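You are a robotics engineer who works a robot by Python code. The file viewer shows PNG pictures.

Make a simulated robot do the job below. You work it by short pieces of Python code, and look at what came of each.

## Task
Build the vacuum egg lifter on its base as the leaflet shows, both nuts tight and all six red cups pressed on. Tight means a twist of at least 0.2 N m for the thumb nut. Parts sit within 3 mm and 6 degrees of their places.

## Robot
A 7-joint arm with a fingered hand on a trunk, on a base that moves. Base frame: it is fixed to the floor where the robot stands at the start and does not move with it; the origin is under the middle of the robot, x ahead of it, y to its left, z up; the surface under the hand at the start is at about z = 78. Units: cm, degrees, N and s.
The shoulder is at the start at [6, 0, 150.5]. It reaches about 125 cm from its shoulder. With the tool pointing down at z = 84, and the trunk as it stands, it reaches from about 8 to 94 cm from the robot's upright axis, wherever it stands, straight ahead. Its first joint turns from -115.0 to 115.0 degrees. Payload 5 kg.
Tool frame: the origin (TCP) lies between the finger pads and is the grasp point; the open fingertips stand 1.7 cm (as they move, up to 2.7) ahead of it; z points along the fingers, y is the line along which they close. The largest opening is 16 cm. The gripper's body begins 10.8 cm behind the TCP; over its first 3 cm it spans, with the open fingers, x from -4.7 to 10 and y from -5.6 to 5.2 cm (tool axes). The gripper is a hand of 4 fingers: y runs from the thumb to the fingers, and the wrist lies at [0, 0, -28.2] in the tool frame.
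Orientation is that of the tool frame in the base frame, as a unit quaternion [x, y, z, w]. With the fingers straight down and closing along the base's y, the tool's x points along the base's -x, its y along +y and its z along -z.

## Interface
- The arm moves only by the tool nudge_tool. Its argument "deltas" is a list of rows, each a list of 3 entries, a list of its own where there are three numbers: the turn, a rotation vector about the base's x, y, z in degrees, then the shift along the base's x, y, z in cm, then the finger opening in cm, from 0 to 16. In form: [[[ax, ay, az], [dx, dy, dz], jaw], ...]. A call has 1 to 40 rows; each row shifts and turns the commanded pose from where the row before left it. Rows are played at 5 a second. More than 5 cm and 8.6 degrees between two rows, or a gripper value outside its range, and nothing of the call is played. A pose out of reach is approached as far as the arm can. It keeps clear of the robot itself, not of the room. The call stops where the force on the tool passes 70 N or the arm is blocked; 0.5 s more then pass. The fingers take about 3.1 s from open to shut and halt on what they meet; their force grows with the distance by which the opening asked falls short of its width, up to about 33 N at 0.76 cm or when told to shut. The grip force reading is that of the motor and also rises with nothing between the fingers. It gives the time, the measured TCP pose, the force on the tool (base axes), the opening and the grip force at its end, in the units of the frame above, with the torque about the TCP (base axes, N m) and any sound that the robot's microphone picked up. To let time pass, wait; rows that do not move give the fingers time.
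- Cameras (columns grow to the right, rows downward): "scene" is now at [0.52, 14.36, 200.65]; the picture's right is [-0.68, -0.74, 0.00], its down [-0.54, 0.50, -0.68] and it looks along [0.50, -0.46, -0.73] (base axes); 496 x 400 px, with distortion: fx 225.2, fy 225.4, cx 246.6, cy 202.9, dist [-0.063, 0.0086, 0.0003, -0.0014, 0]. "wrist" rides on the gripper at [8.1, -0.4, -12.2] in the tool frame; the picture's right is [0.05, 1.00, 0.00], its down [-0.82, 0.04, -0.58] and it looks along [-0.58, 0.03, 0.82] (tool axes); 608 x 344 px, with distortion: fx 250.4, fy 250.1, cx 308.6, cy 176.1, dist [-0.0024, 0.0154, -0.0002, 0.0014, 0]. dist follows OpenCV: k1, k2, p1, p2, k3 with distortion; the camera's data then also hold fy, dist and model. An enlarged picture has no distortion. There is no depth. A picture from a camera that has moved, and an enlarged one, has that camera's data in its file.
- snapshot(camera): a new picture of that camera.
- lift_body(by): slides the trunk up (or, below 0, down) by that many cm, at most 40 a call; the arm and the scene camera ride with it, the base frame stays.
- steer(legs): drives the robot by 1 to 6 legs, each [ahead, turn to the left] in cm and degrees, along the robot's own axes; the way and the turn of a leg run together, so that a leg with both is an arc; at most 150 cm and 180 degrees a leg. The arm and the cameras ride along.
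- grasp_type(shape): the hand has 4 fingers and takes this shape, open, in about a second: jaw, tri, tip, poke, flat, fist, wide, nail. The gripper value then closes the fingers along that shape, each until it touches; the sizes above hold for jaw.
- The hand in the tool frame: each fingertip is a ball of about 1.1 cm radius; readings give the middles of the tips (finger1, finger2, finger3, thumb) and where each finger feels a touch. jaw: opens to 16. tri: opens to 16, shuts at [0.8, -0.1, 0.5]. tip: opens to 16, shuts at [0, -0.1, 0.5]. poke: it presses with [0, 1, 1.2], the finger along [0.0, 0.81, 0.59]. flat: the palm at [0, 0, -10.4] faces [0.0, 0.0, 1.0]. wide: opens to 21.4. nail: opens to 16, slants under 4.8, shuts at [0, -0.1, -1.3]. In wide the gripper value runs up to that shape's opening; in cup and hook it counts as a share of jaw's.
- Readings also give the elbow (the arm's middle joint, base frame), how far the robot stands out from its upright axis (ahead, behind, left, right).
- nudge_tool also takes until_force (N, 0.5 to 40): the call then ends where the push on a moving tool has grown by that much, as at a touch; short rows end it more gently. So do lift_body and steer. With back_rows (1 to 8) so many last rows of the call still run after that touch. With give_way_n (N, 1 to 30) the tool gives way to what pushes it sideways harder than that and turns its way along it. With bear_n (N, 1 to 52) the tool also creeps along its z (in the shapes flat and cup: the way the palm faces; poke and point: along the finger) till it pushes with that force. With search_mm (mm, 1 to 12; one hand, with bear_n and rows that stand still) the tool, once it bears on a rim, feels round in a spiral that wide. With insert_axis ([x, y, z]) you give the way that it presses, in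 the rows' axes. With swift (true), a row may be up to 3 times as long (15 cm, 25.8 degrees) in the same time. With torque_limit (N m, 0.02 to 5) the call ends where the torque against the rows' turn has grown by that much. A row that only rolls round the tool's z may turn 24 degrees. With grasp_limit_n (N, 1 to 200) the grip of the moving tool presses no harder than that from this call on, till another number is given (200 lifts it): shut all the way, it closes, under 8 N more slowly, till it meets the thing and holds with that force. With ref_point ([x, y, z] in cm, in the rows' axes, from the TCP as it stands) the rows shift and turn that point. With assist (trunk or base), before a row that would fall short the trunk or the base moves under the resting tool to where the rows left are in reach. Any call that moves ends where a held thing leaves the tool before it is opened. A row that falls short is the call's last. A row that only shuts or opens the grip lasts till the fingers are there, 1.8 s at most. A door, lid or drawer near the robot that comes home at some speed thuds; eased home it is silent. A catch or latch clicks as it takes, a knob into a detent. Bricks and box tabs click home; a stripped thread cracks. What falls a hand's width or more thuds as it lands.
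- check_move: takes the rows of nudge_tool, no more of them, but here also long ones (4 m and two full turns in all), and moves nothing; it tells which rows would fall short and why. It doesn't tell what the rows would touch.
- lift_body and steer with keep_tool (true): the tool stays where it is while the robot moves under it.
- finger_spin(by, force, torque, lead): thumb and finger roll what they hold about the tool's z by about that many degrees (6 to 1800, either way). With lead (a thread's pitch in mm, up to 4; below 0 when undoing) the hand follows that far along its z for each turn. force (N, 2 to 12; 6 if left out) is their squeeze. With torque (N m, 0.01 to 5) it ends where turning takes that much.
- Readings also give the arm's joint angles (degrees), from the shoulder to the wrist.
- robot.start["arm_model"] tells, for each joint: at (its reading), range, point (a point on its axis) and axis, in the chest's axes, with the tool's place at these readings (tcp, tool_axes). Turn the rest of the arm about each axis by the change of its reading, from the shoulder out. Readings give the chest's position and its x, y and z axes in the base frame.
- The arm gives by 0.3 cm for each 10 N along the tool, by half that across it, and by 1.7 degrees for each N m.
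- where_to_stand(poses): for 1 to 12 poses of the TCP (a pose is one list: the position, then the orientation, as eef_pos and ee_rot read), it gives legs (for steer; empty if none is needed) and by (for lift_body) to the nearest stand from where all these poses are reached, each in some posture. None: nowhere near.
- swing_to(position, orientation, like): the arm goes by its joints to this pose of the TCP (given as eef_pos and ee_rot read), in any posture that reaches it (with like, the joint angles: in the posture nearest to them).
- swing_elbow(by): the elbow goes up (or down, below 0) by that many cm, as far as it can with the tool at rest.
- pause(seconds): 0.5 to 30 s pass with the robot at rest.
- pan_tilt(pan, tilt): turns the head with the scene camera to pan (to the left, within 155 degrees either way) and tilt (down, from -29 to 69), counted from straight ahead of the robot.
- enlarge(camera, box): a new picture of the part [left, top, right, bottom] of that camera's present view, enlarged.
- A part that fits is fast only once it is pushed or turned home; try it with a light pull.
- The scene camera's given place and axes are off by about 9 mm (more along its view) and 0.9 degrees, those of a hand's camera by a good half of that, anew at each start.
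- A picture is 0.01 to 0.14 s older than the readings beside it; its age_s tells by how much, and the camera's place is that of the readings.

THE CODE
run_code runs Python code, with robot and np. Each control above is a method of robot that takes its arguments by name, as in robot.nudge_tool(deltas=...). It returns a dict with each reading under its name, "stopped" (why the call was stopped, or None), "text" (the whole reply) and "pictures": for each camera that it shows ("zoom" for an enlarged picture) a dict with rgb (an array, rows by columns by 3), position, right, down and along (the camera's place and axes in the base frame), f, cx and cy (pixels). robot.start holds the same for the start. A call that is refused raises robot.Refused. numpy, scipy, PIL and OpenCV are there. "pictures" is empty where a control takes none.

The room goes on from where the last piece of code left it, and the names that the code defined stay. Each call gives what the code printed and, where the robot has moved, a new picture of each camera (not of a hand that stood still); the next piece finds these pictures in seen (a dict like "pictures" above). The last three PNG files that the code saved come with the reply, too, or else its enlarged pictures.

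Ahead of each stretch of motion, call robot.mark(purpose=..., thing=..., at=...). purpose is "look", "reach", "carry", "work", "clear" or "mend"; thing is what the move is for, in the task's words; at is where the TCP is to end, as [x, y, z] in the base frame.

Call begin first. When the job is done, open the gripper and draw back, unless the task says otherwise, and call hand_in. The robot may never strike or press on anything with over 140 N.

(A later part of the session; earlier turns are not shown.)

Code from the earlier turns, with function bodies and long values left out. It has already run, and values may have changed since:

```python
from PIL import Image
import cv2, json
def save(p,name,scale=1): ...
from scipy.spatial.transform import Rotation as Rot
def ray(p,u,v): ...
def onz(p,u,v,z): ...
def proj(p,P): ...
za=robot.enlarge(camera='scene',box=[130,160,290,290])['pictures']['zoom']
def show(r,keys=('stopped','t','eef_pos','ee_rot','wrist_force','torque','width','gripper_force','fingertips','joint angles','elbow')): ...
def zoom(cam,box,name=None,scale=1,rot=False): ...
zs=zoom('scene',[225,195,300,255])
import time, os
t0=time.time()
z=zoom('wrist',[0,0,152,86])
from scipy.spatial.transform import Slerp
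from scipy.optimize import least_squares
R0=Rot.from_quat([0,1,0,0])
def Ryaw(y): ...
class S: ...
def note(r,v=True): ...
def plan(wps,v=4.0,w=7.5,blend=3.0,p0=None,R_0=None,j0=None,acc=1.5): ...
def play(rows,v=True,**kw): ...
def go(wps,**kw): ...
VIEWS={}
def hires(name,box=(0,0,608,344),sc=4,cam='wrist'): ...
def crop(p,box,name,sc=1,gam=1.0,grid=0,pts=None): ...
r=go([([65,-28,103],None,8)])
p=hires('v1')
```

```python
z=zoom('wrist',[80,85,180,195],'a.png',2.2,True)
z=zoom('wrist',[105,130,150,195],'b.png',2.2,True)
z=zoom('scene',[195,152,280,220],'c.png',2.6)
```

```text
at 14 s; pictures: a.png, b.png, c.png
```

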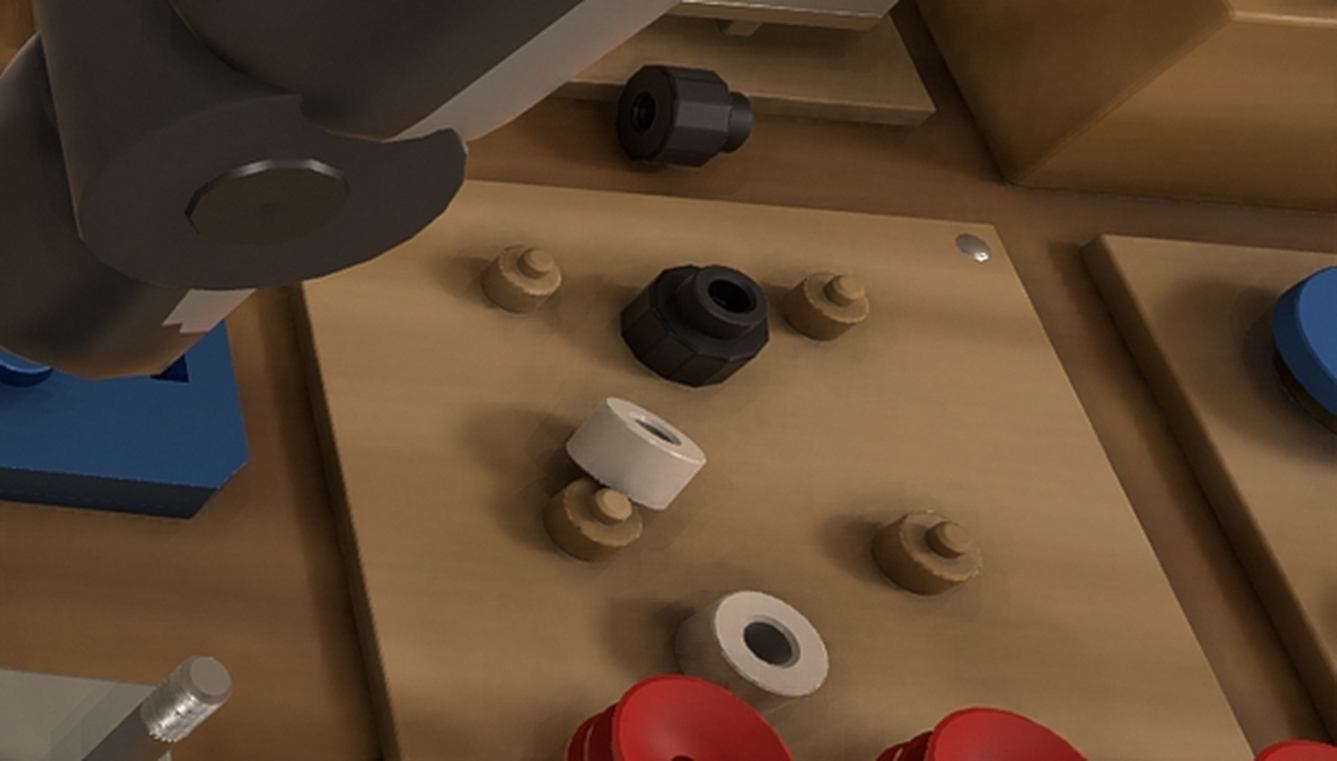

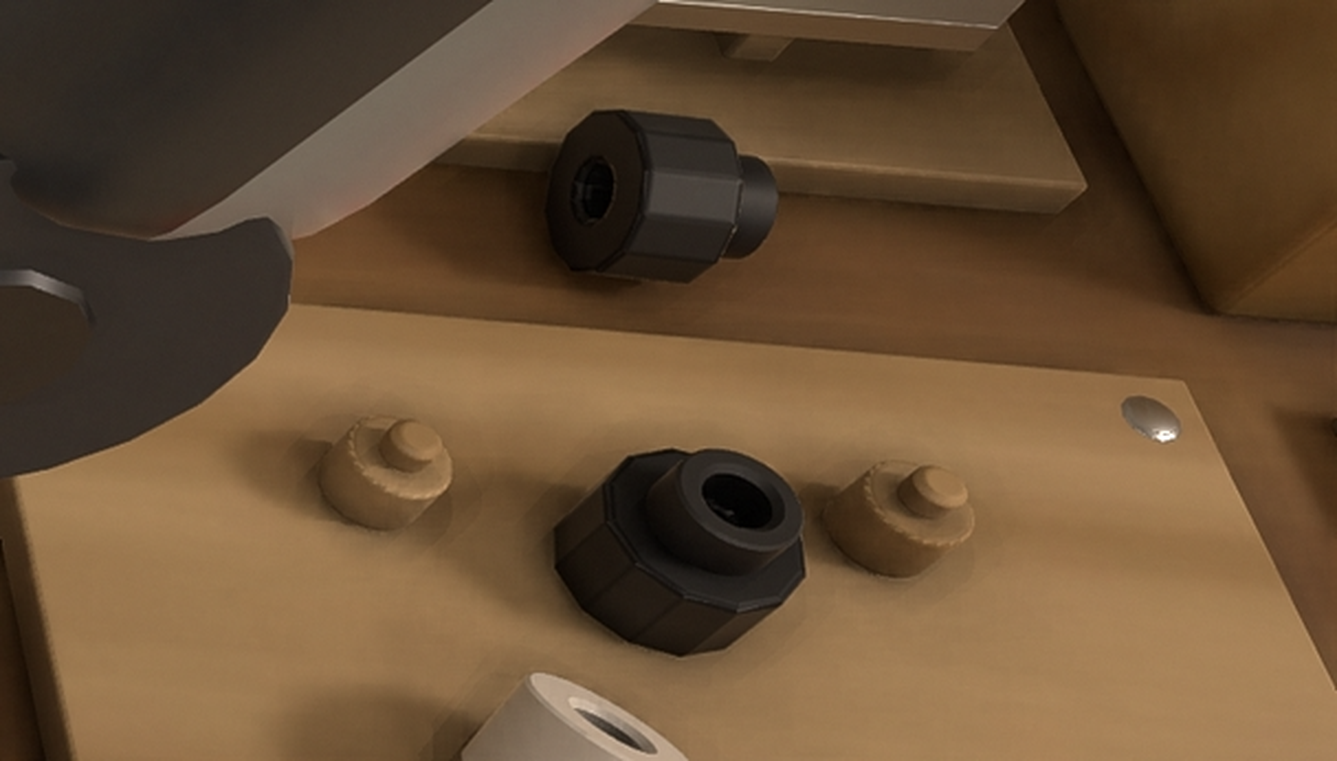

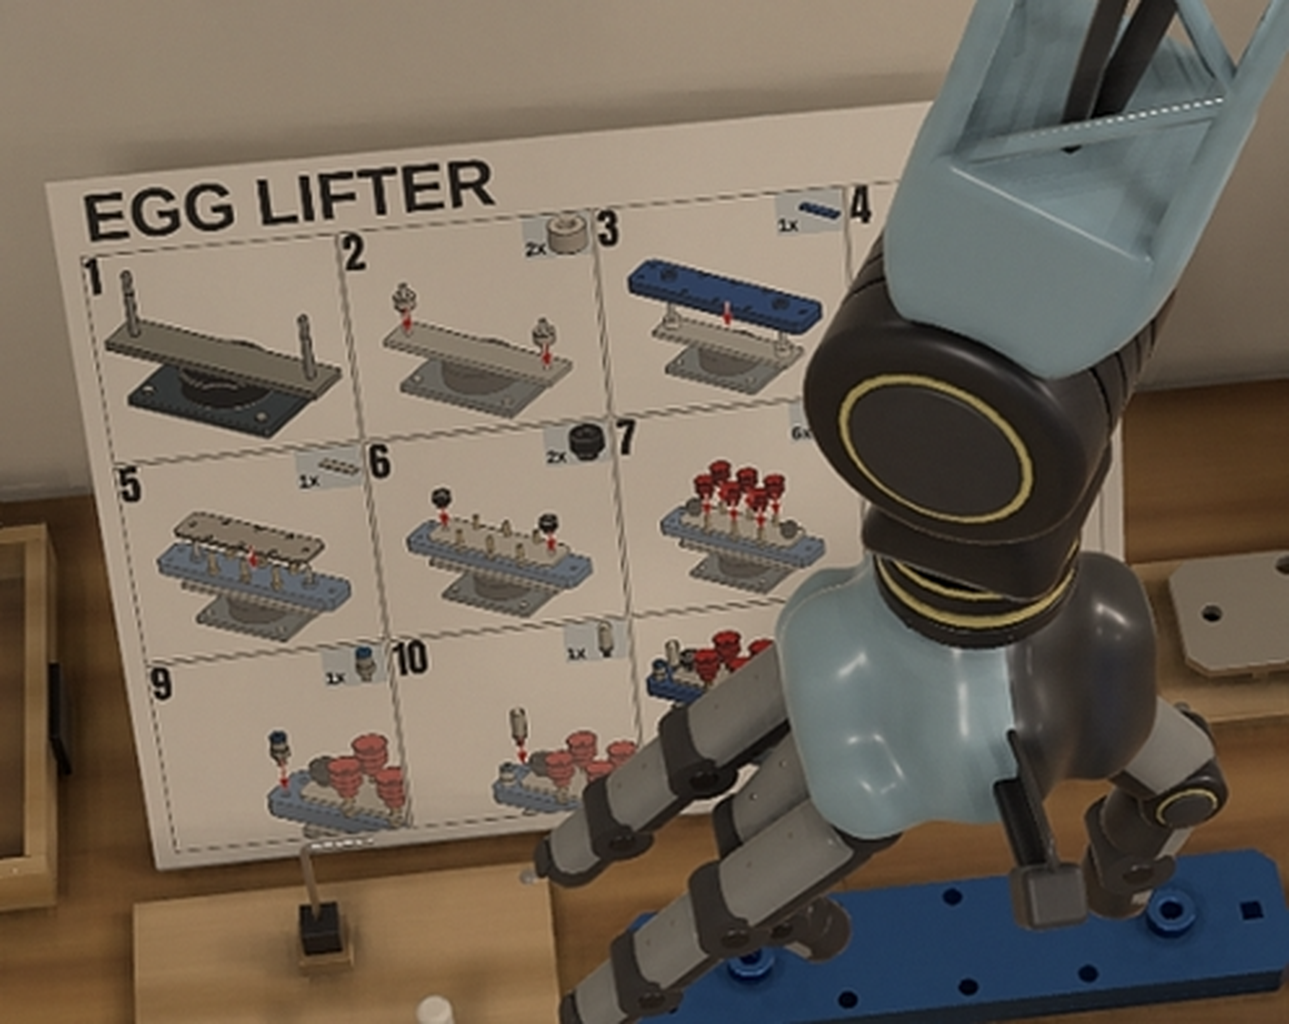

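```python
r=go([([70,-48,99],None,6),([72.5,-57,93],None,6)]); print(r['fingertips'],r['joint angles'])
p=hires('v2')
crop(p,(0,0,2432,1376),'a.png',0.6,grid=100)
```

```text
t 16.7 stop None p [ 72.35 -57.1   93.15] cmd [ 72.5 -57.   93. ] rot err [ 0.    0.   -0.11] F [-0.6, 0.1, -0.6] T [0.0, 0.0, -0.01] w 6.05 g 0.1
    ["joints allow a turn about the tool's z of: [340.0, -110.0]"]
[[2.95, 12.31, -1.32], [0.0, 4.12, 0.62], [-3.05, 12.31, -1.31], [-0.02, -4.24, 0.39]] [41.2, 73.2, 23.7, 93.1, -57.8, 27.0, -69.2]
at 17 s; pictures: scene, wrist, a.png
```

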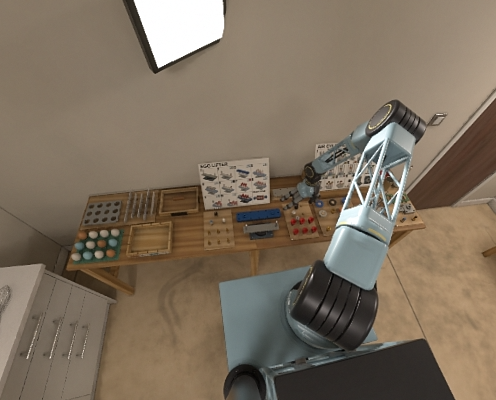

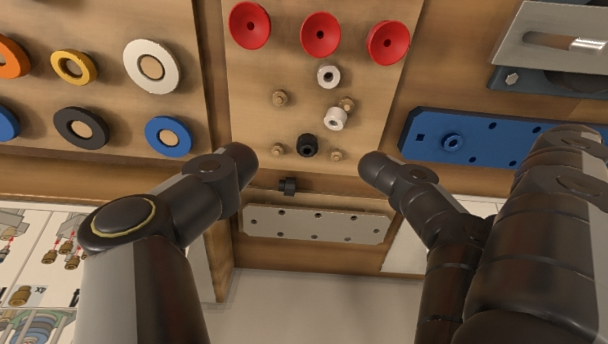

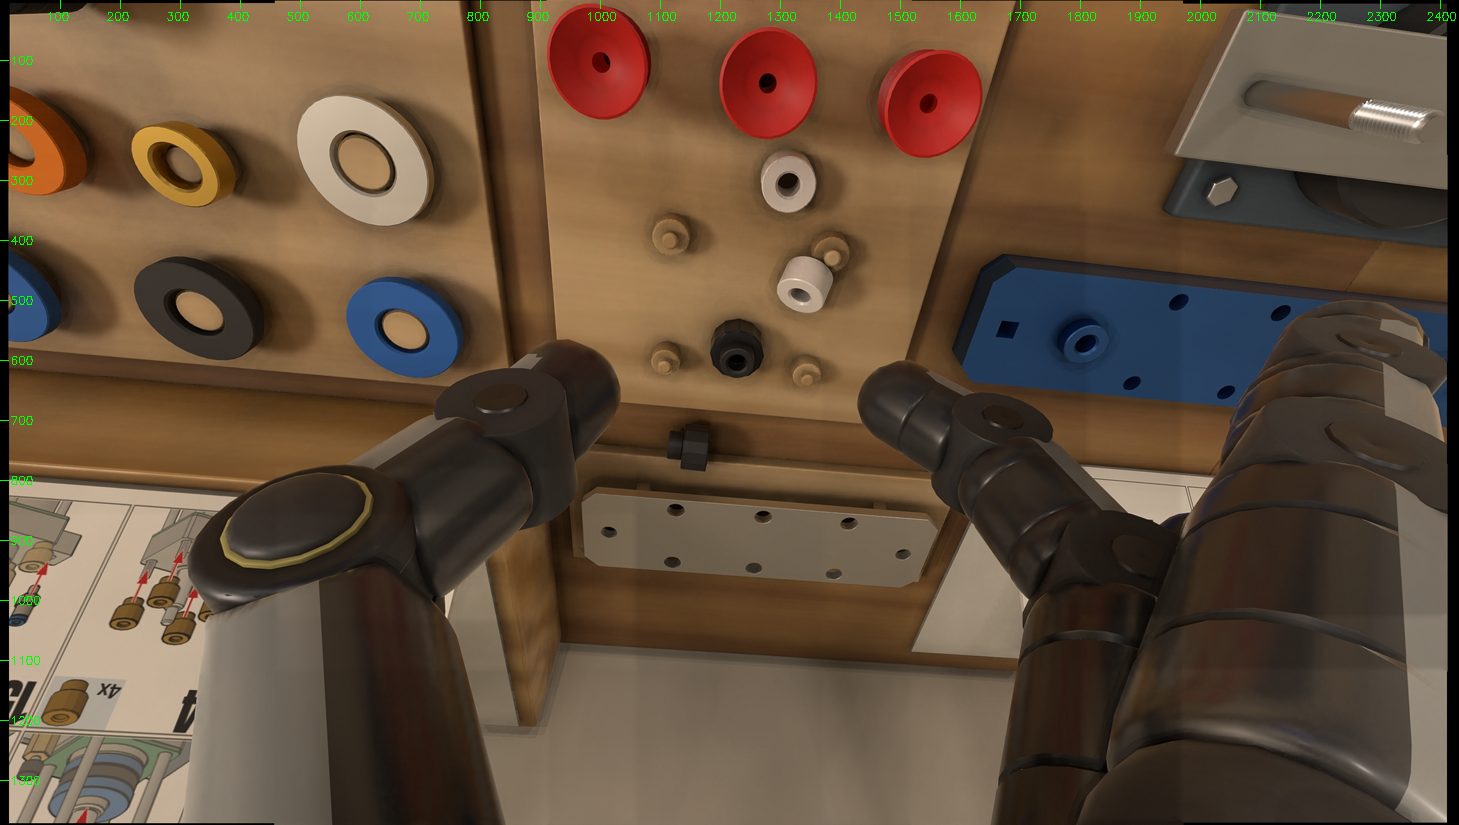

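```python
crop(VIEWS['v2'],(1050,220,1450,820),'a.png',2,gam=0.7,grid=50)
crop(VIEWS['v1'],(300,340,700,780),'b.png',2.5,gam=0.7,grid=50)
VIEWS['s2']=hires('s2',(190,170,335,250),6,'scene')
crop(VIEWS['s2'],(500,50,870,450),'c.png',2.6,grid=50)
```

```text
at 17 s; pictures: a.png, b.png, c.png
```

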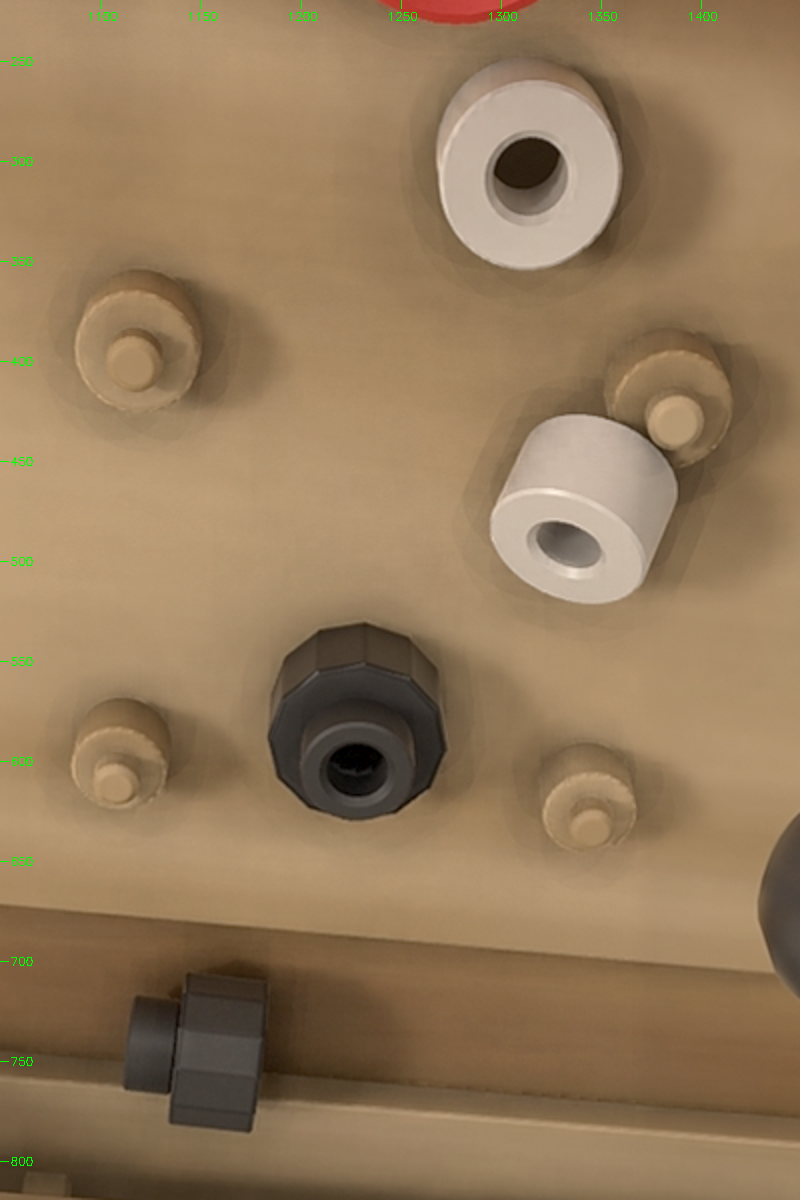

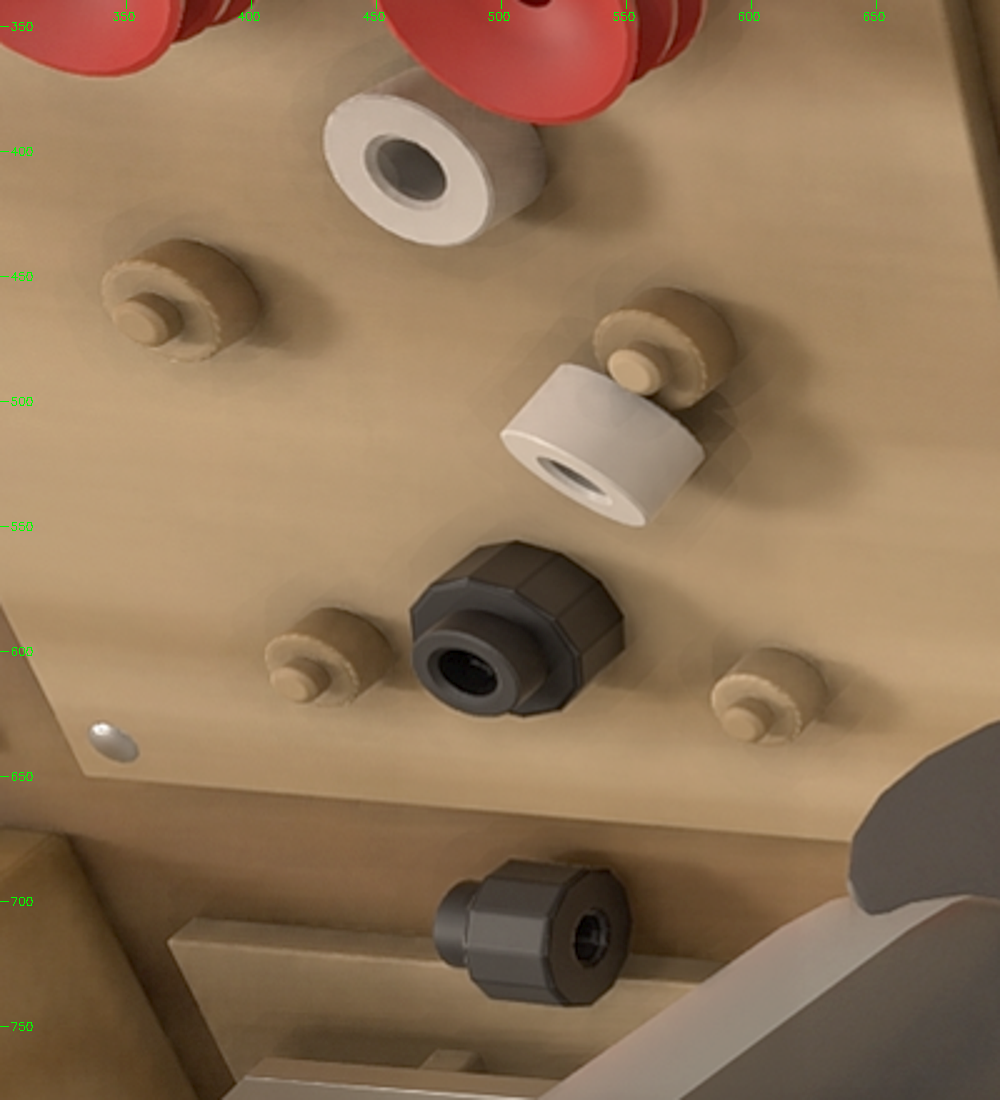

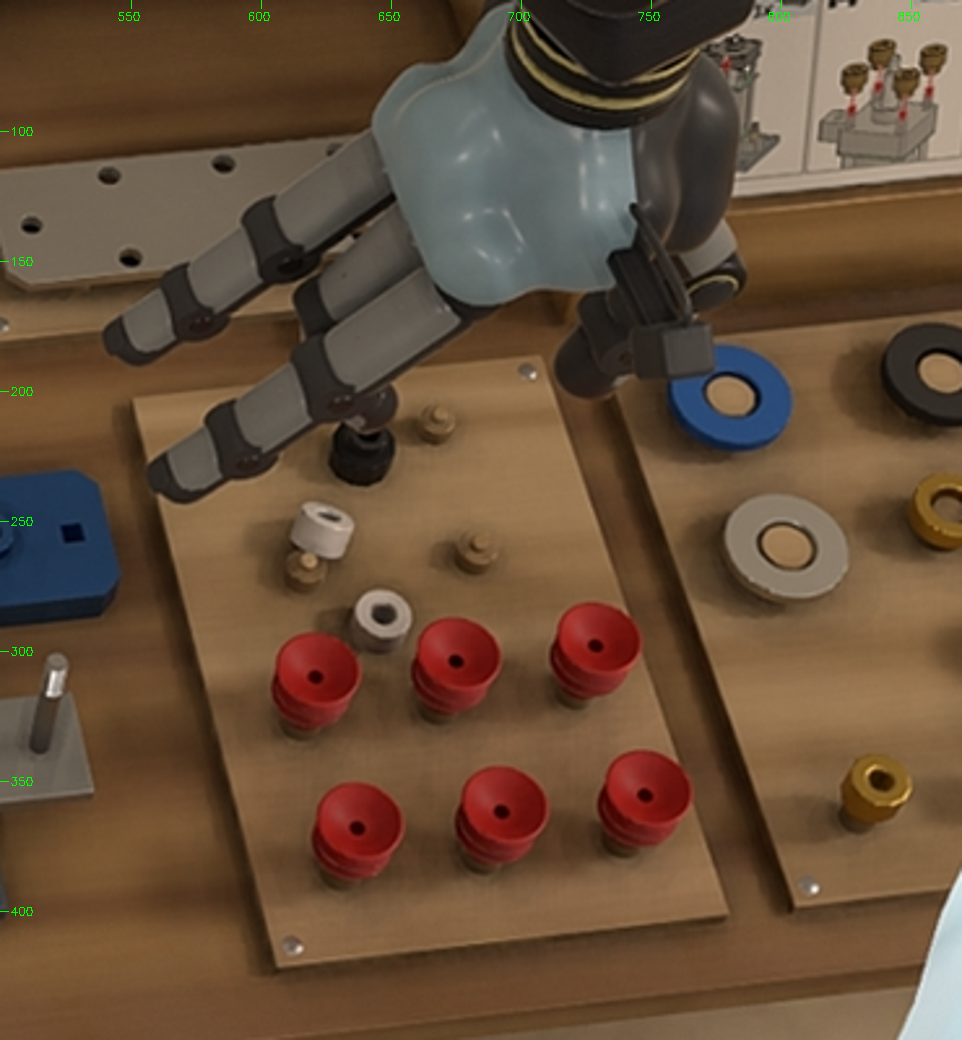

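```python
crop(VIEWS['v0'],(0,0,1600,640),'a.png',0.95,gam=0.8,grid=50)
crop(VIEWS['v1'],(740,120,1520,700),'b.png',1.8,gam=0.7,grid=50)
crop(VIEWS['v2'],(1560,0,2432,700),'c.png',1.6,gam=0.7,grid=50)
```

```text
at 17 s; pictures: a.png, b.png, c.png
```

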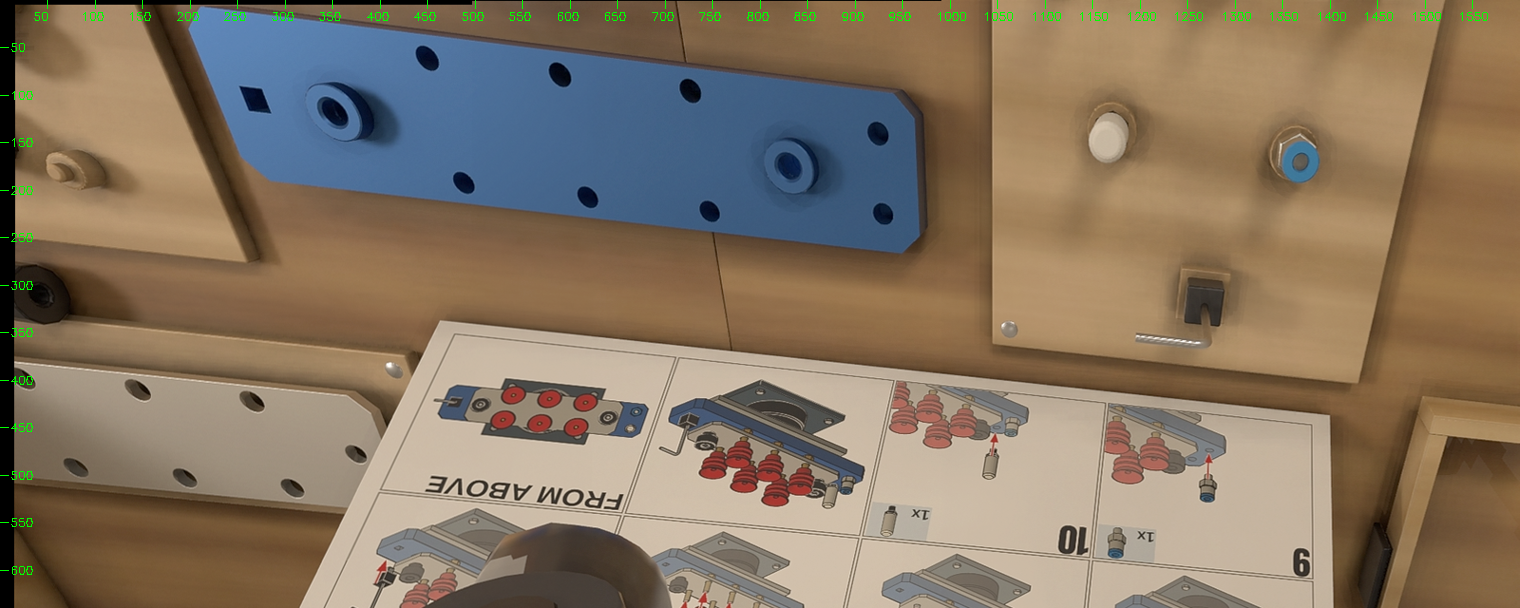

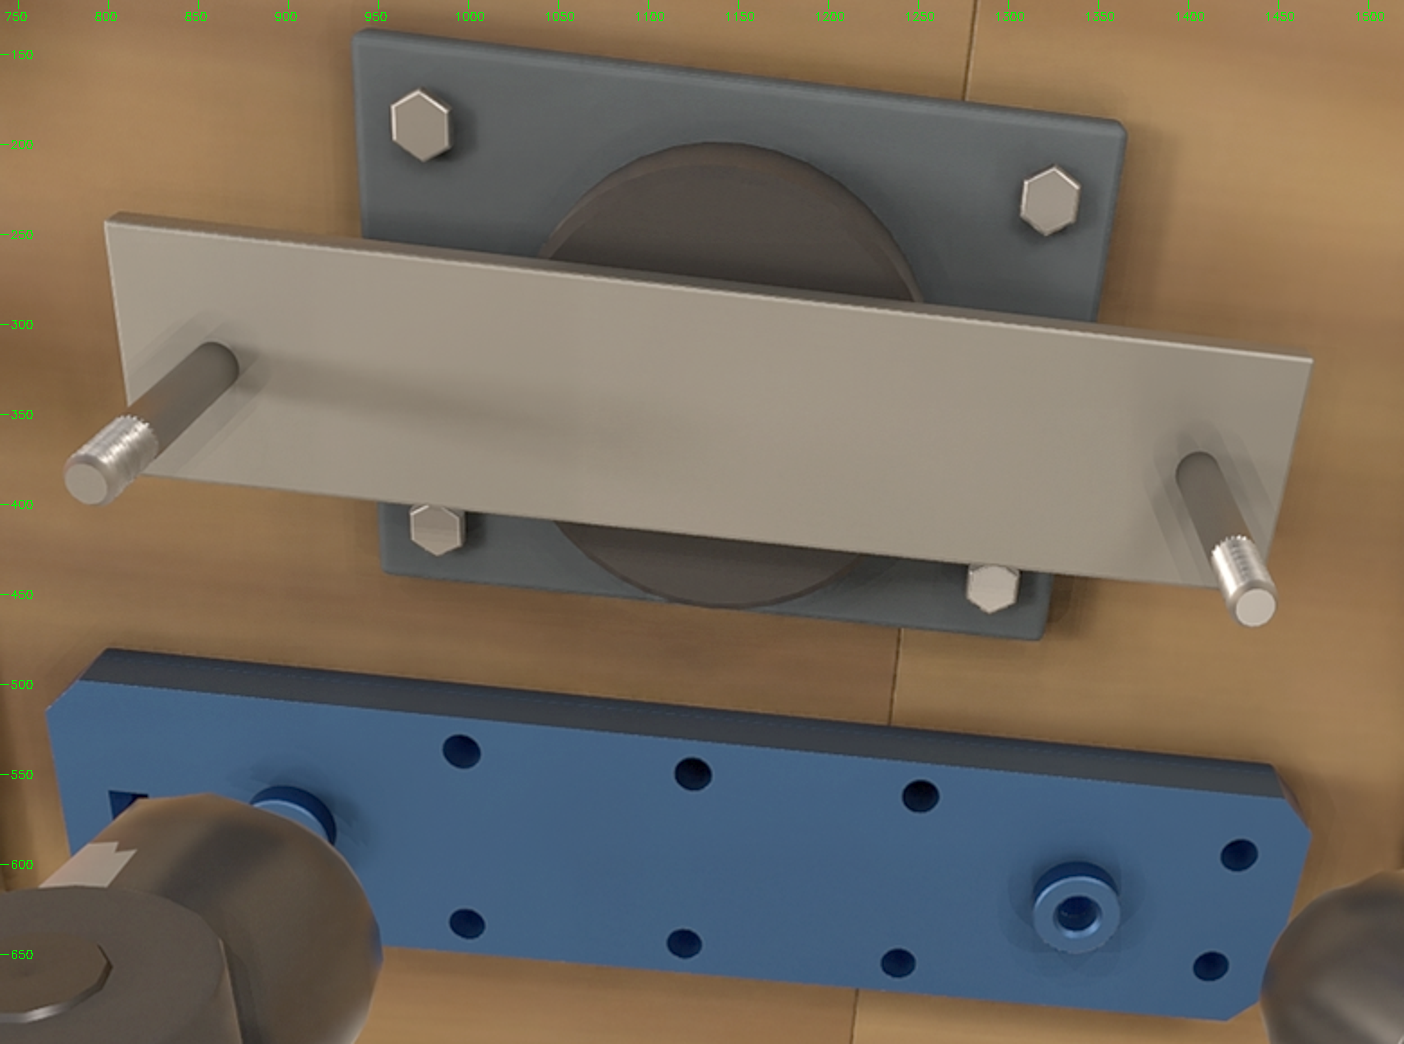

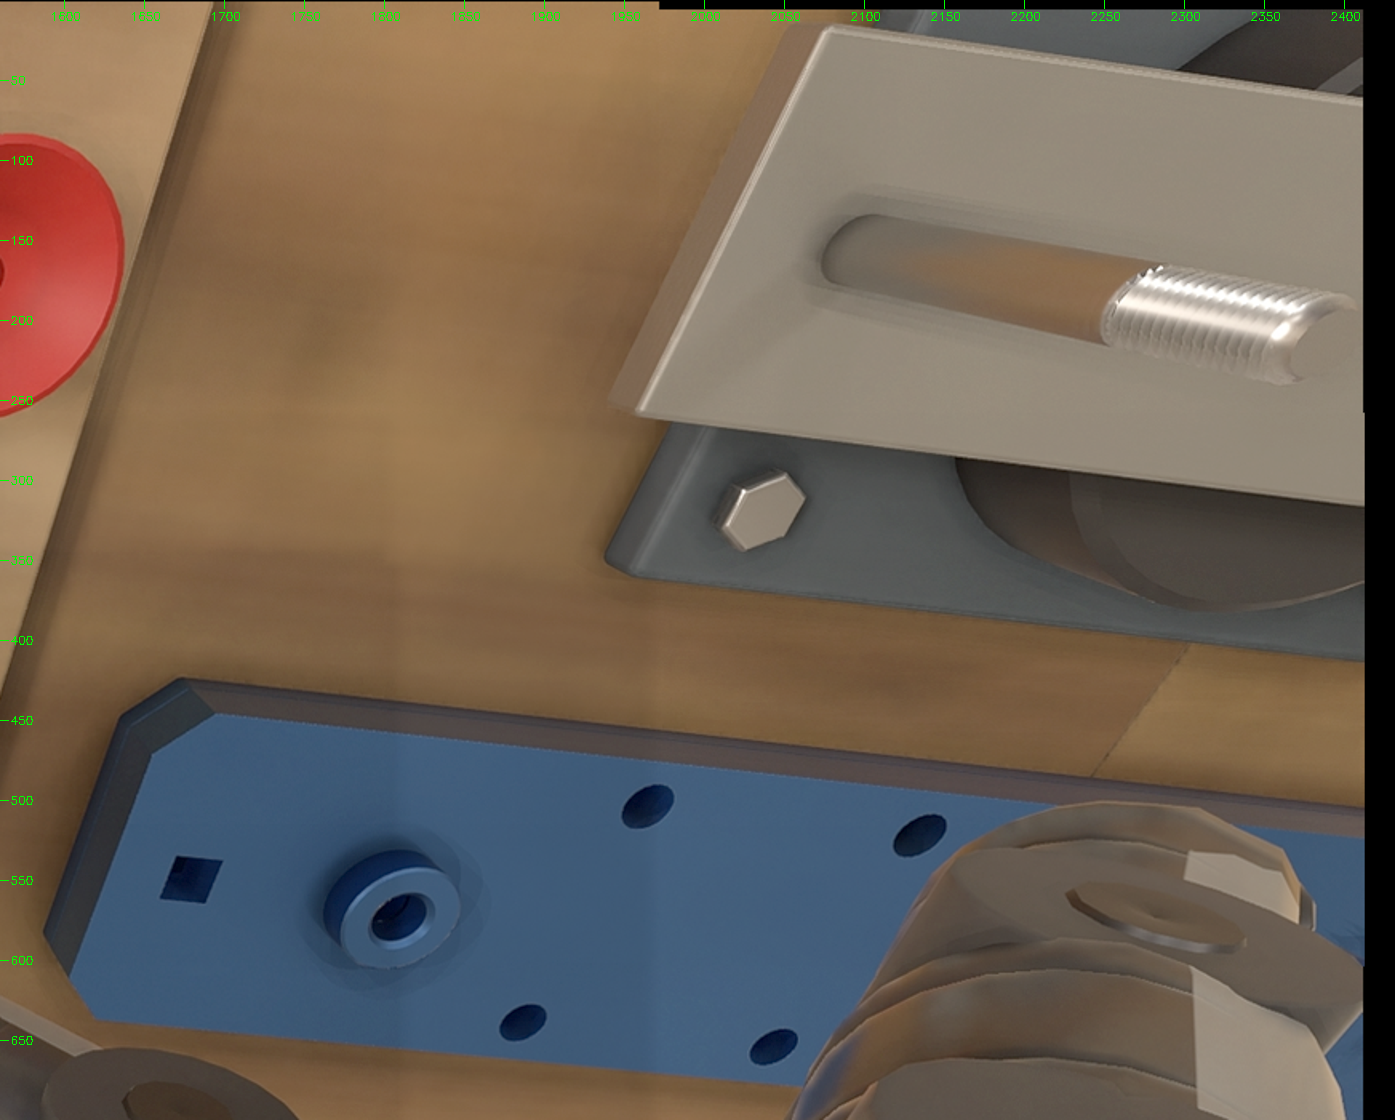

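```python
def Rc(p): 
    M=np.stack([p['right'],p['down'],p['along']],1); U,_,Vt=np.linalg.svd(M); return Rot.from_matrix(U@Vt)
for n in ('v0','v1','v2'):
    p=VIEWS[n]
    print(n,p['position'],p['tcp'],p['cp'],R0.inv().apply(p['position']-p['tcp']),R0.inv().apply(p['position']-p['cp']),(R0.inv()*Rc(p)).as_rotvec(degrees=True))
p=robot.start['pictures']['wrist']; print(R0.inv().apply(p['position']-np.array(robot.start['eef_pos'])),(R0.inv()*Rc(p)).as_rotvec(degrees=True))
def blob(p,u,v,r=22,ch=2,dark=True):
    u0,v0=int(round(u)),int(round(v))
    a=cv2.GaussianBlur(p['rgb'][v0-r:v0+r+1,u0-r:u0+r+1].astype(np.float32),(0,0),0.7)
    a=a[...,1] if ch==1 else a.mean(2)
    if not dark: a=-a
    bg=np.median(np.r_[a[0],a[-1],a[:,0],a[:,-1]]); fg=np.percentile(a[r-4:r+5,r-4:r+5],60)
    w=np.clip((bg-a)/(bg-fg)*2-0.5,0,1)
    n,lab=cv2.connectedComponents((w>0.3).astype(np.uint8)); m=cv2.dilate((lab==lab[r,r]).astype(np.uint8),np.ones((3,3)))
    w=w*m; yy,xx=np.mgrid[-r:r+1,-r:r+1]
    return (u0+(w*xx).sum()/w.sum(),v0+(w*yy).sum()/w.sum())
OBS={}  # (view,point)->(u,v,sigma)
def ob(v,n,u,w,s=0.7): OBS[(v,n)]=(u,w,s)
def cp_(l,t,sc,X,Y): return (l+(X+.5)/sc-.5,t+(Y+.5)/sc-.5)
for n,(X,Y) in dict(mN3=(427,57),mN2=(560,74),mN1=(690,90),mF3=(463,182),mF2=(587,197),mF1=(709,211),mN0=(877,133),mF0=(883,213),mSq=(255,99)).items():
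    ob('v0',n,*blob(VIEWS['v0'],*cp_(0,0,.95,X,Y),ch=1),0.4)
for n,(X,Y) in dict(mN3=(461,751),mN2=(692,773),mN1=(920,796),mF3=(466,923),mF2=(684,943),mF1=(897,962),mN0=(1238,854),mF0=(1210,966)).items():
    ob('v1',n,*blob(VIEWS['v1'],*cp_(740,120,1.8,X,Y),r=16,ch=1),0.4)
for n,(X,Y) in dict(mN3=(648,806),mN2=(919,835),mF3=(523,1022),mF2=(773,1046),mSq=(191,879)).items():
    ob('v2',n,*blob(VIEWS['v2'],*cp_(1560,0,1.6,X,Y),r=25,ch=1),0.4)
for n,(X,Y) in dict(pegS2=(143,322),pegS1=(633,372),pegN2=(295,683),pegN1=(745,720),spA=(407,170),spB=(573,477),nutA=(465,672)).items(): ob('v1',n,*cp_(300,340,2.5,X,Y))
for n,(X,Y) in dict(pegS2=(133,364),pegS1=(674,422),pegN2=(115,784),pegN1=(590,827),spA=(529,175),spB=(567,547),nutA=(355,770)).items(): ob('v2',n,*cp_(1050,220,2,X,Y))
ob('v0','pegN1',*cp_(0,0,.95,58,172),1)
for n,(X,Y) in dict(boltFR=(437,530),boltFL=(992,588),boltNR=(421,126),boltNL=(1050,202),stR=(87,483),stL=(1254,607),barNR=(105,223),barNL=(1312,360),bossL=(1077,914),mcNR=(79,681),mcNR2=(47,713)).items(): ob('v1',n,*cp_(740,120,1.8,X,Y))
for n,(X,Y) in dict(boltFR=(765,511),stR=(1328,343),barNR=(826,29),bossR=(402,917),mcNR=(216,713),mcNR2=(152,754)).items(): ob('v2',n,*cp_(1560,0,1.6,X,Y),1)
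for n,(X,Y) in dict(bossR=(333,112),bossL=(789,166)).items(): ob('v0',n,*cp_(0,0,.95,X,Y),1)
# leaflet features v0-v1
sift=cv2.SIFT_create()
def feats(p,mask): return sift.detectAndCompute(cv2.cvtColor(p['rgb'],cv2.COLOR_RGB2GRAY),mask)
m0=np.zeros(VIEWS['v0']['rgb'].shape[:2],np.uint8); m0[380:545,430:1380]=1
m1=np.zeros(VIEWS['v1']['rgb'].shape[:2],np.uint8); m1[740:1000,900:1600]=1
k0,d0=feats(VIEWS['v0'],m0); k1,d1=feats(VIEWS['v1'],m1)
ms=[a for a,b in cv2.BFMatcher().knnMatch(d0,d1,k=2) if a.distance<0.75*b.distance]
A=np.float32([k0[m.queryIdx].pt for m in ms]); B=np.float32([k1[m.trainIdx].pt for m in ms])
H,inl=cv2.findHomography(A,B,cv2.RANSAC,1.0); print(len(ms),inl.sum())
H,_=cv2.findHomography(A[inl[:,0]>0],B[inl[:,0]>0],0)
for i,q in enumerate([(470,420),(470,530),(1050,440),(1050,540)]):
    ob('v0','lf%d'%i,*q,0.5); ob('v1','lf%d'%i,*cv2.perspectiveTransform(np.float32([[q]]),H)[0,0],0.5)
```

```text
v0 [ 70.99  -8.03 124.17] [ 79.    -7.42 111.63] [ 79.    -7.42 111.63] [  8.01  -0.61 -12.54] [  8.01  -0.61 -12.54] [-28.   -26.76  84.21]
v1 [ 56.89 -28.6  115.28] [ 65.08 -28.03 103.09] [ 65. -28. 103.] [  8.19  -0.57 -12.19] [  8.11  -0.6  -12.28] [-28.12 -26.72  84.19]
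v2 [ 64.35 -57.57 105.48] [ 72.35 -57.1   93.15] [ 72.5 -57.   93. ] [  8.    -0.47 -12.33] [  8.15  -0.57 -12.48] [-28.21 -26.74  84.15]
[  8.02  -0.56 -12.26] [-28.16 -26.67  83.92]
193 115
at 17 s; pictures: none, as the robot has not moved
```

```python
Xt=np.array([8.08,-0.58,-12.35]); XR=Rot.from_rotvec([-28.12,-26.72,84.15],degrees=True)
Xt0=Xt.copy(); XR0=XR
def tproj(p,Pt,Xt_=None,XR_=None):
    c=(XR if XR_ is None else XR_).inv().apply(np.atleast_2d(Pt)-(Xt if Xt_ is None else Xt_))
    return np.stack([p['cx']+p['f']*c[:,0]/c[:,2],p['cy']+p['f']*c[:,1]/c[:,2]],1)
def ballsil(c,r,o,n=60):
    d=np.array(c)-o; L=np.linalg.norm(d); d/=L
    a=np.cross(d,[0,1,0.01]); a/=np.linalg.norm(a); b=np.cross(d,a); t=np.linspace(0,2*np.pi,n,endpoint=False)
    return np.array(c)-d*r*r/L+np.sqrt(1-r*r/L/L)*r*(np.outer(np.cos(t),a)+np.outer(np.sin(t),b))
p=VIEWS['v2']
pts=np.vstack([tproj(p,ballsil(p['tips'][i],1.1,Xt)) for i in (1,3)])
crop(p,(760,520,1700,860),'a.png',1.6,gam=0.6,grid=50,pts=pts)
```

```text
at 17 s; pictures: a.png
```

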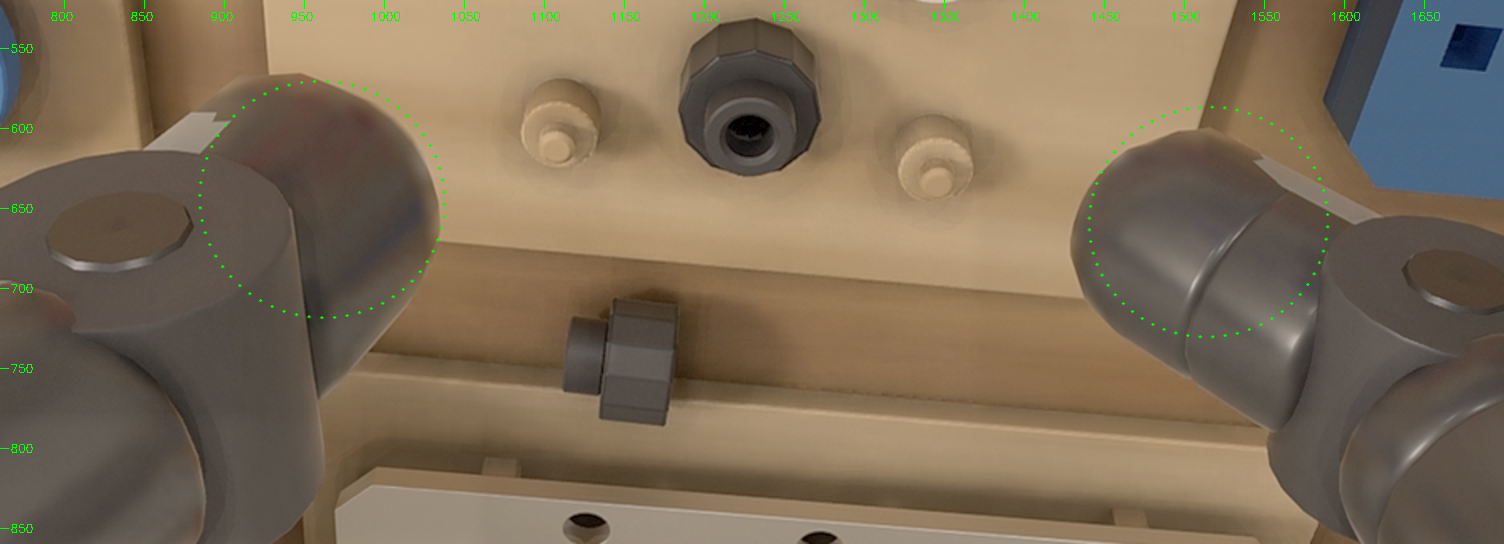

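```python
PT={}; POSE={}   # POSE: view -> (tool pos, tool rot) estimated
def camof(v):
    t,R=POSE[v]; p=dict(VIEWS[v]); Rw=(R*XR).as_matrix()
    p.update(position=t+R.apply(Xt),right=Rw[:,0],down=Rw[:,1],along=Rw[:,2]); return p
def prior(v):
    p=VIEWS[v]; Rr=Rc(p)*XR0.inv()
    t2=p['position']-Rr.apply(Xt0)
    ts=[p['tcp'],t2]; ws=[1.5,1]
    if np.linalg.norm(p['cp']-(p['tcp']+t2)/2)<0.25 and v!='v0': ts.append(p['cp']); ws.append(1.5)
    return np.average(ts,axis=0,weights=ws),Rot.from_quat([Rr.as_quat(),p['R'].as_quat()]).mean()
def tri(rays):
    A=np.zeros((3,3)); b=np.zeros(3)
    for o,d in rays:
        M=np.eye(3)-np.outer(d,d); A+=M; b+=M@o
    return np.linalg.solve(A,b)
TIPOBS=[]; EXTRA=[]
def BA(minv=2,verbose=True):
    global Xt,XR
    vs=sorted({v for v,n in OBS}); pr={v:prior(v) for v in vs}
    for v in vs: POSE.setdefault(v,pr[v])
    names=sorted({n for v,n in OBS if sum((w,n) in OBS for w in vs)>=minv})
    P0=np.array([tri([(camof(v)['position'],ray(camof(v),*OBS[(v,n)][:2])) for v in vs if (v,n) in OBS]) for n in names])
    idx={n:i for i,n in enumerate(names)}
    ov={v:([idx[n] for n in names if (v,n) in OBS],np.array([OBS[(v,n)] for n in names if (v,n) in OBS]).reshape(-1,3)) for v in vs}
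    def unpack(x): return Xt0+x[:3],XR0*Rot.from_rotvec(x[3:6],degrees=True),x[6:6+6*len(vs)].reshape(-1,6),x[6+6*len(vs):].reshape(-1,3)
    def res(x,split=False):
        xt,xr,D,P=unpack(x); out=[x[:3]/0.4,x[3:6]/0.5]; rp={}
        for v,d in zip(vs,D):
            t=pr[v][0]+d[:3]; R=Rot.from_rotvec(d[3:],degrees=True)*pr[v][1]; p=VIEWS[v]
            out+=[d[:3]/(0.09 if v=='v0' else 0.06),d[3:]/0.08]
            ii,o=ov[v]; c=(R*xr).inv().apply(P[ii]-t-R.apply(xt))
            e=np.stack([p['cx']+p['f']*c[:,0]/c[:,2],p['cy']+p['f']*c[:,1]/c[:,2]],1)-o[:,:2]; rp[v]=e
            out.append((e/o[:,2:]).ravel())
        for v,Pt,uv,s in TIPOBS: out.append((tproj(VIEWS[v],Pt,xt,xr)[0]-uv)/s)
        G={n:P[i] for n,i in idx.items()}
        for f in EXTRA: out.append(np.atleast_1d(f(G)))
        return rp if split else np.concatenate(out)
    x0=np.r_[np.zeros(6+6*len(vs)),P0.ravel()]
    s=least_squares(res,x0,loss='soft_l1',f_scale=2.0,x_scale='jac')
    Xt,XR,D,P=unpack(s.x)
    cov=np.linalg.pinv(s.jac.T@s.jac); sd=np.sqrt(np.diag(cov))
    for v,d in zip(vs,D): POSE[v]=(pr[v][0]+d[:3],Rot.from_rotvec(d[3:],degrees=True)*pr[v][1])
    for n,i in idx.items(): PT[n]=P[i].copy()
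    if verbose:
        print('Xt',Xt,'+-',sd[:3],'dR',s.x[3:6],'+-',sd[3:6],'cost',s.cost)
        rp=res(s.x,True)
        for v,d in zip(vs,D):
            e=np.linalg.norm(rp[v],axis=1); print(v,d,'rms',round(float(np.sqrt((e**2).mean())),2),[(names[ov[v][0][k]],round(e[k],1)) for k in np.where(e>1.5)[0]])
    return names
def flat(ns,s=0.01):
    def f(G):
        z=np.array([G[n][2] for n in ns if n in G]); return (z-z.mean())/s if len(z) else np.zeros(0)
    return f
EXTRA=[flat(['mN0','mN1','mN2','mN3','mF0','mF1','mF2','mF3','mSq','mcNR','mcNR2']),flat(['pegS1','pegS2']),flat(['pegN1','pegN2'])]
TIPOBS=[('v2',np.array([0,4.12,0.6]),np.array([1497,672]),6),('v2',np.array([0,-4.24,0.4]),np.array([948,652]),6)]
for n in BA(): print(n,PT[n])
```

```text
Xt [  8.36  -0.42 -12.23] +- [0.13 0.07 0.18] dR [-0.49  0.19 -0.15] +- [0.17 0.11 0.12] cost 7.851173975441098
v0 [ 0.06  0.01 -0.04 -0.   -0.03 -0.01] rms 0.26 []
v1 [-0.04 -0.03  0.03  0.01 -0.01  0.03] rms 0.33 []
v2 [ 0.01  0.02 -0.01 -0.    0.02 -0.01] rms 0.43 []
barNR [ 63.77 -41.35  82.23]
boltFR [ 69.85 -36.9   79.35]
bossL [ 77.55 -23.06  80.52]
bossR [ 76.55 -40.63  80.56]
lf0 [ 87.46 -39.38  82.33]
lf1 [ 90.23 -37.64  86.96]
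lf2 [ 87.76 -15.16  80.5 ]
lf3 [ 90.43 -14.64  85.03]
mF0 [ 79.26 -19.67  79.79]
mF1 [ 79.56 -27.    79.79]
mF2 [ 79.27 -31.99  79.79]
mF3 [ 78.99 -36.98  79.79]
mN0 [ 76.27 -19.5   79.79]
mN1 [ 75.16 -26.75  79.79]
mN2 [ 74.88 -31.74  79.79]
mN3 [ 74.6  -36.74  79.79]
mSq [ 76.38 -44.14  79.79]
mcNR [ 73.37 -44.65  79.78]
mcNR2 [ 74.15 -45.49  79.78]
nutA [ 78.19 -56.83  80.93]
pegN1 [ 79.43 -53.3   80.12]
pegN2 [ 79.06 -60.3   80.13]
pegS1 [ 73.24 -52.96  80.2 ]
pegS2 [ 72.84 -59.91  80.2 ]
spA [ 70.29 -55.12  80.19]
spB [ 74.86 -54.19  80.58]
stR [ 65.98 -39.8   88.72]
at 17 s; pictures: none, as the robot has not moved
```

```python
from scipy.ndimage import map_coordinates
def pj(p,P):
    P=np.atleast_2d(P)-p['position']; z=P@p['along']
    return np.stack([p['cx']+p['f']*(P@p['right'])/z,p['cy']+p['f']*(P@p['down'])/z],1)
def circ(c,r,n=(0,0,1),N=72,a0=0,a1=360):
    n=np.array(n,float); n/=np.linalg.norm(n); ref=np.array([1.,0,0]) if abs(n[0])<0.9 else np.array([0,0,1.])
    a=ref-n*(ref@n); a/=np.linalg.norm(a); b=np.cross(n,a); t=np.radians(np.linspace(a0,a1,N,endpoint=False))
    return np.array(c)+r*(np.outer(np.cos(t),a)+np.outer(np.sin(t),b))
_sm={}
def smooth(p):
    k=id(p['rgb'])
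    if k not in _sm:
        if len(_sm)>6: _sm.pop(next(iter(_sm)))
        _sm[k]=(p['rgb'],cv2.GaussianBlur(np.sqrt(p['rgb'].astype(np.float32)/255)*255,(0,0),0.8))
    return _sm[k][1]
def edges(p,q,nr,w):
    im=smooth(p); s=np.arange(-w-1,w+1.01,0.25)
    X=q[:,None,0]+nr[:,None,0]*s; Y=q[:,None,1]+nr[:,None,1]*s
    I=np.stack([map_coordinates(im[...,c],[Y,X],order=1,mode='nearest') for c in range(3)],-1)
    g=np.linalg.norm(I[:,8:]-I[:,:-8],axis=2); ss=s[4:-4]
    k=np.argmax(g*(1-0.3*(ss/max(w,1))**2),1); gm=g[np.arange(len(k)),k]
    ww=np.clip(g-0.7*gm[:,None],0,None)*(np.abs(ss[None]-ss[k][:,None])<=1.5)
    off=(ww*ss).sum(1)/np.maximum(ww.sum(1),1e-6)
    return off,gm,(k>0)&(k<len(ss)-1)
def fitcurves(model,x0,views,ws=(6,4,3,2),sig=None,gmin=5,v=True):
    """model(x,view)-> list of 3D polylines"""
    x=np.array(x0,float); x00=x.copy()
    for w in ws:
        T=[]
        for p in views:
            for C in model(x,p):
                q=pj(p,C); tg=np.gradient(q,axis=0); tg/=np.linalg.norm(tg,axis=1)[:,None]+1e-9; nr=np.stack([tg[:,1],-tg[:,0]],1)
                off,gm,ok=edges(p,q,nr,w); T.append((q+nr*off[:,None],nr,(ok&(gm>gmin))*np.sqrt(np.clip(gm/25,0,1))))
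        def res(x):
            out=[];i=0
            for p in views:
                for C in model(x,p):
                    t,nr,wt=T[i]; i+=1; out.append(((pj(p,C)-t)*nr).sum(1)*wt)
            if sig is not None: out.append((x-x00)/np.array(sig))
            return np.concatenate(out)
        s=least_squares(res,x,loss='cauchy',f_scale=0.7); x=s.x
    if v: print('fit',np.round(x,3).tolist(),'med',round(float(np.median(np.abs(s.fun[s.fun!=0]))),2))
    return x
def overlay(p,Cs,name,pad=40,sc=3,gam=0.7,step=1):
    q=pj(p,np.vstack([c[::step] for c in Cs])); l,t=q.min(0)-pad; r,b=q.max(0)+pad
    return crop(p,(l,t,r,b),name,sc,gam,pts=q)
def sheet(ims,name):
    h=max(i.shape[0] for i in ims); Image.fromarray(np.hstack([np.pad(i,((0,h-i.shape[0]),(0,4),(0,0))) for i in ims])).save(name)
def nrm(a,b): return Rot.from_rotvec([a,b,0],degrees=True).apply([0,0,1])
def facing(c,r,n,p,half=75,N=30):
    n=np.array(n,float); C=circ(c,r,n,360); d=p['position']-c; d=d-n*(d@n); k=np.argmax((C-c)@d)
    return k
def arc(c,r,n,p,half=75,N=30,away=False):
    n=np.array(n,float); c=np.array(c,float); d=p['position']-c; d=d-n*(d@n); d/=np.linalg.norm(d); d=-d if away else d; b=np.cross(n,d); t=np.radians(np.linspace(-half,half,N))
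    return c+r*(np.outer(np.cos(t),d)+np.outer(np.sin(t),b))
c1,c2=camof('v1'),camof('v2')
def mA(x,p): return [circ(x[:3],x[3]),circ(x[:3],x[4]),arc(x[:3]-[0,0,x[5]],x[3],(0,0,1),p)]
xA=fitcurves(mA,[*PT['spA'],1.1,0.48,1.4],[c1,c2],ws=(8,5,3,2))
def mB(x,p):
    n=nrm(x[3],x[4]); return [circ(x[:3],xA[3],n),circ(x[:3],xA[4],n),arc(x[:3]-n*x[5],xA[3],n,p)]
xB=fitcurves(mB,[*PT['spB'],10,30,1.4],[c1,c2],ws=(12,8,5,3,2))
sheet([overlay(p,mA(xA,p),None,step=2,pad=25) for p in (c1,c2)],'a.png')
sheet([overlay(p,mB(xB,p),None,step=2,pad=25) for p in (c1,c2)],'b.png')
print(nrm(xB[3],xB[4]))
```

```text
fit [70.319, -55.114, 80.154, 1.091, 0.45, 1.242] med 0.27
fit [74.847, -54.195, 80.592, 21.208, 27.145, 1.301] med 0.43
[ 0.45 -0.35  0.82]
at 17 s; pictures: a.png, b.png
```

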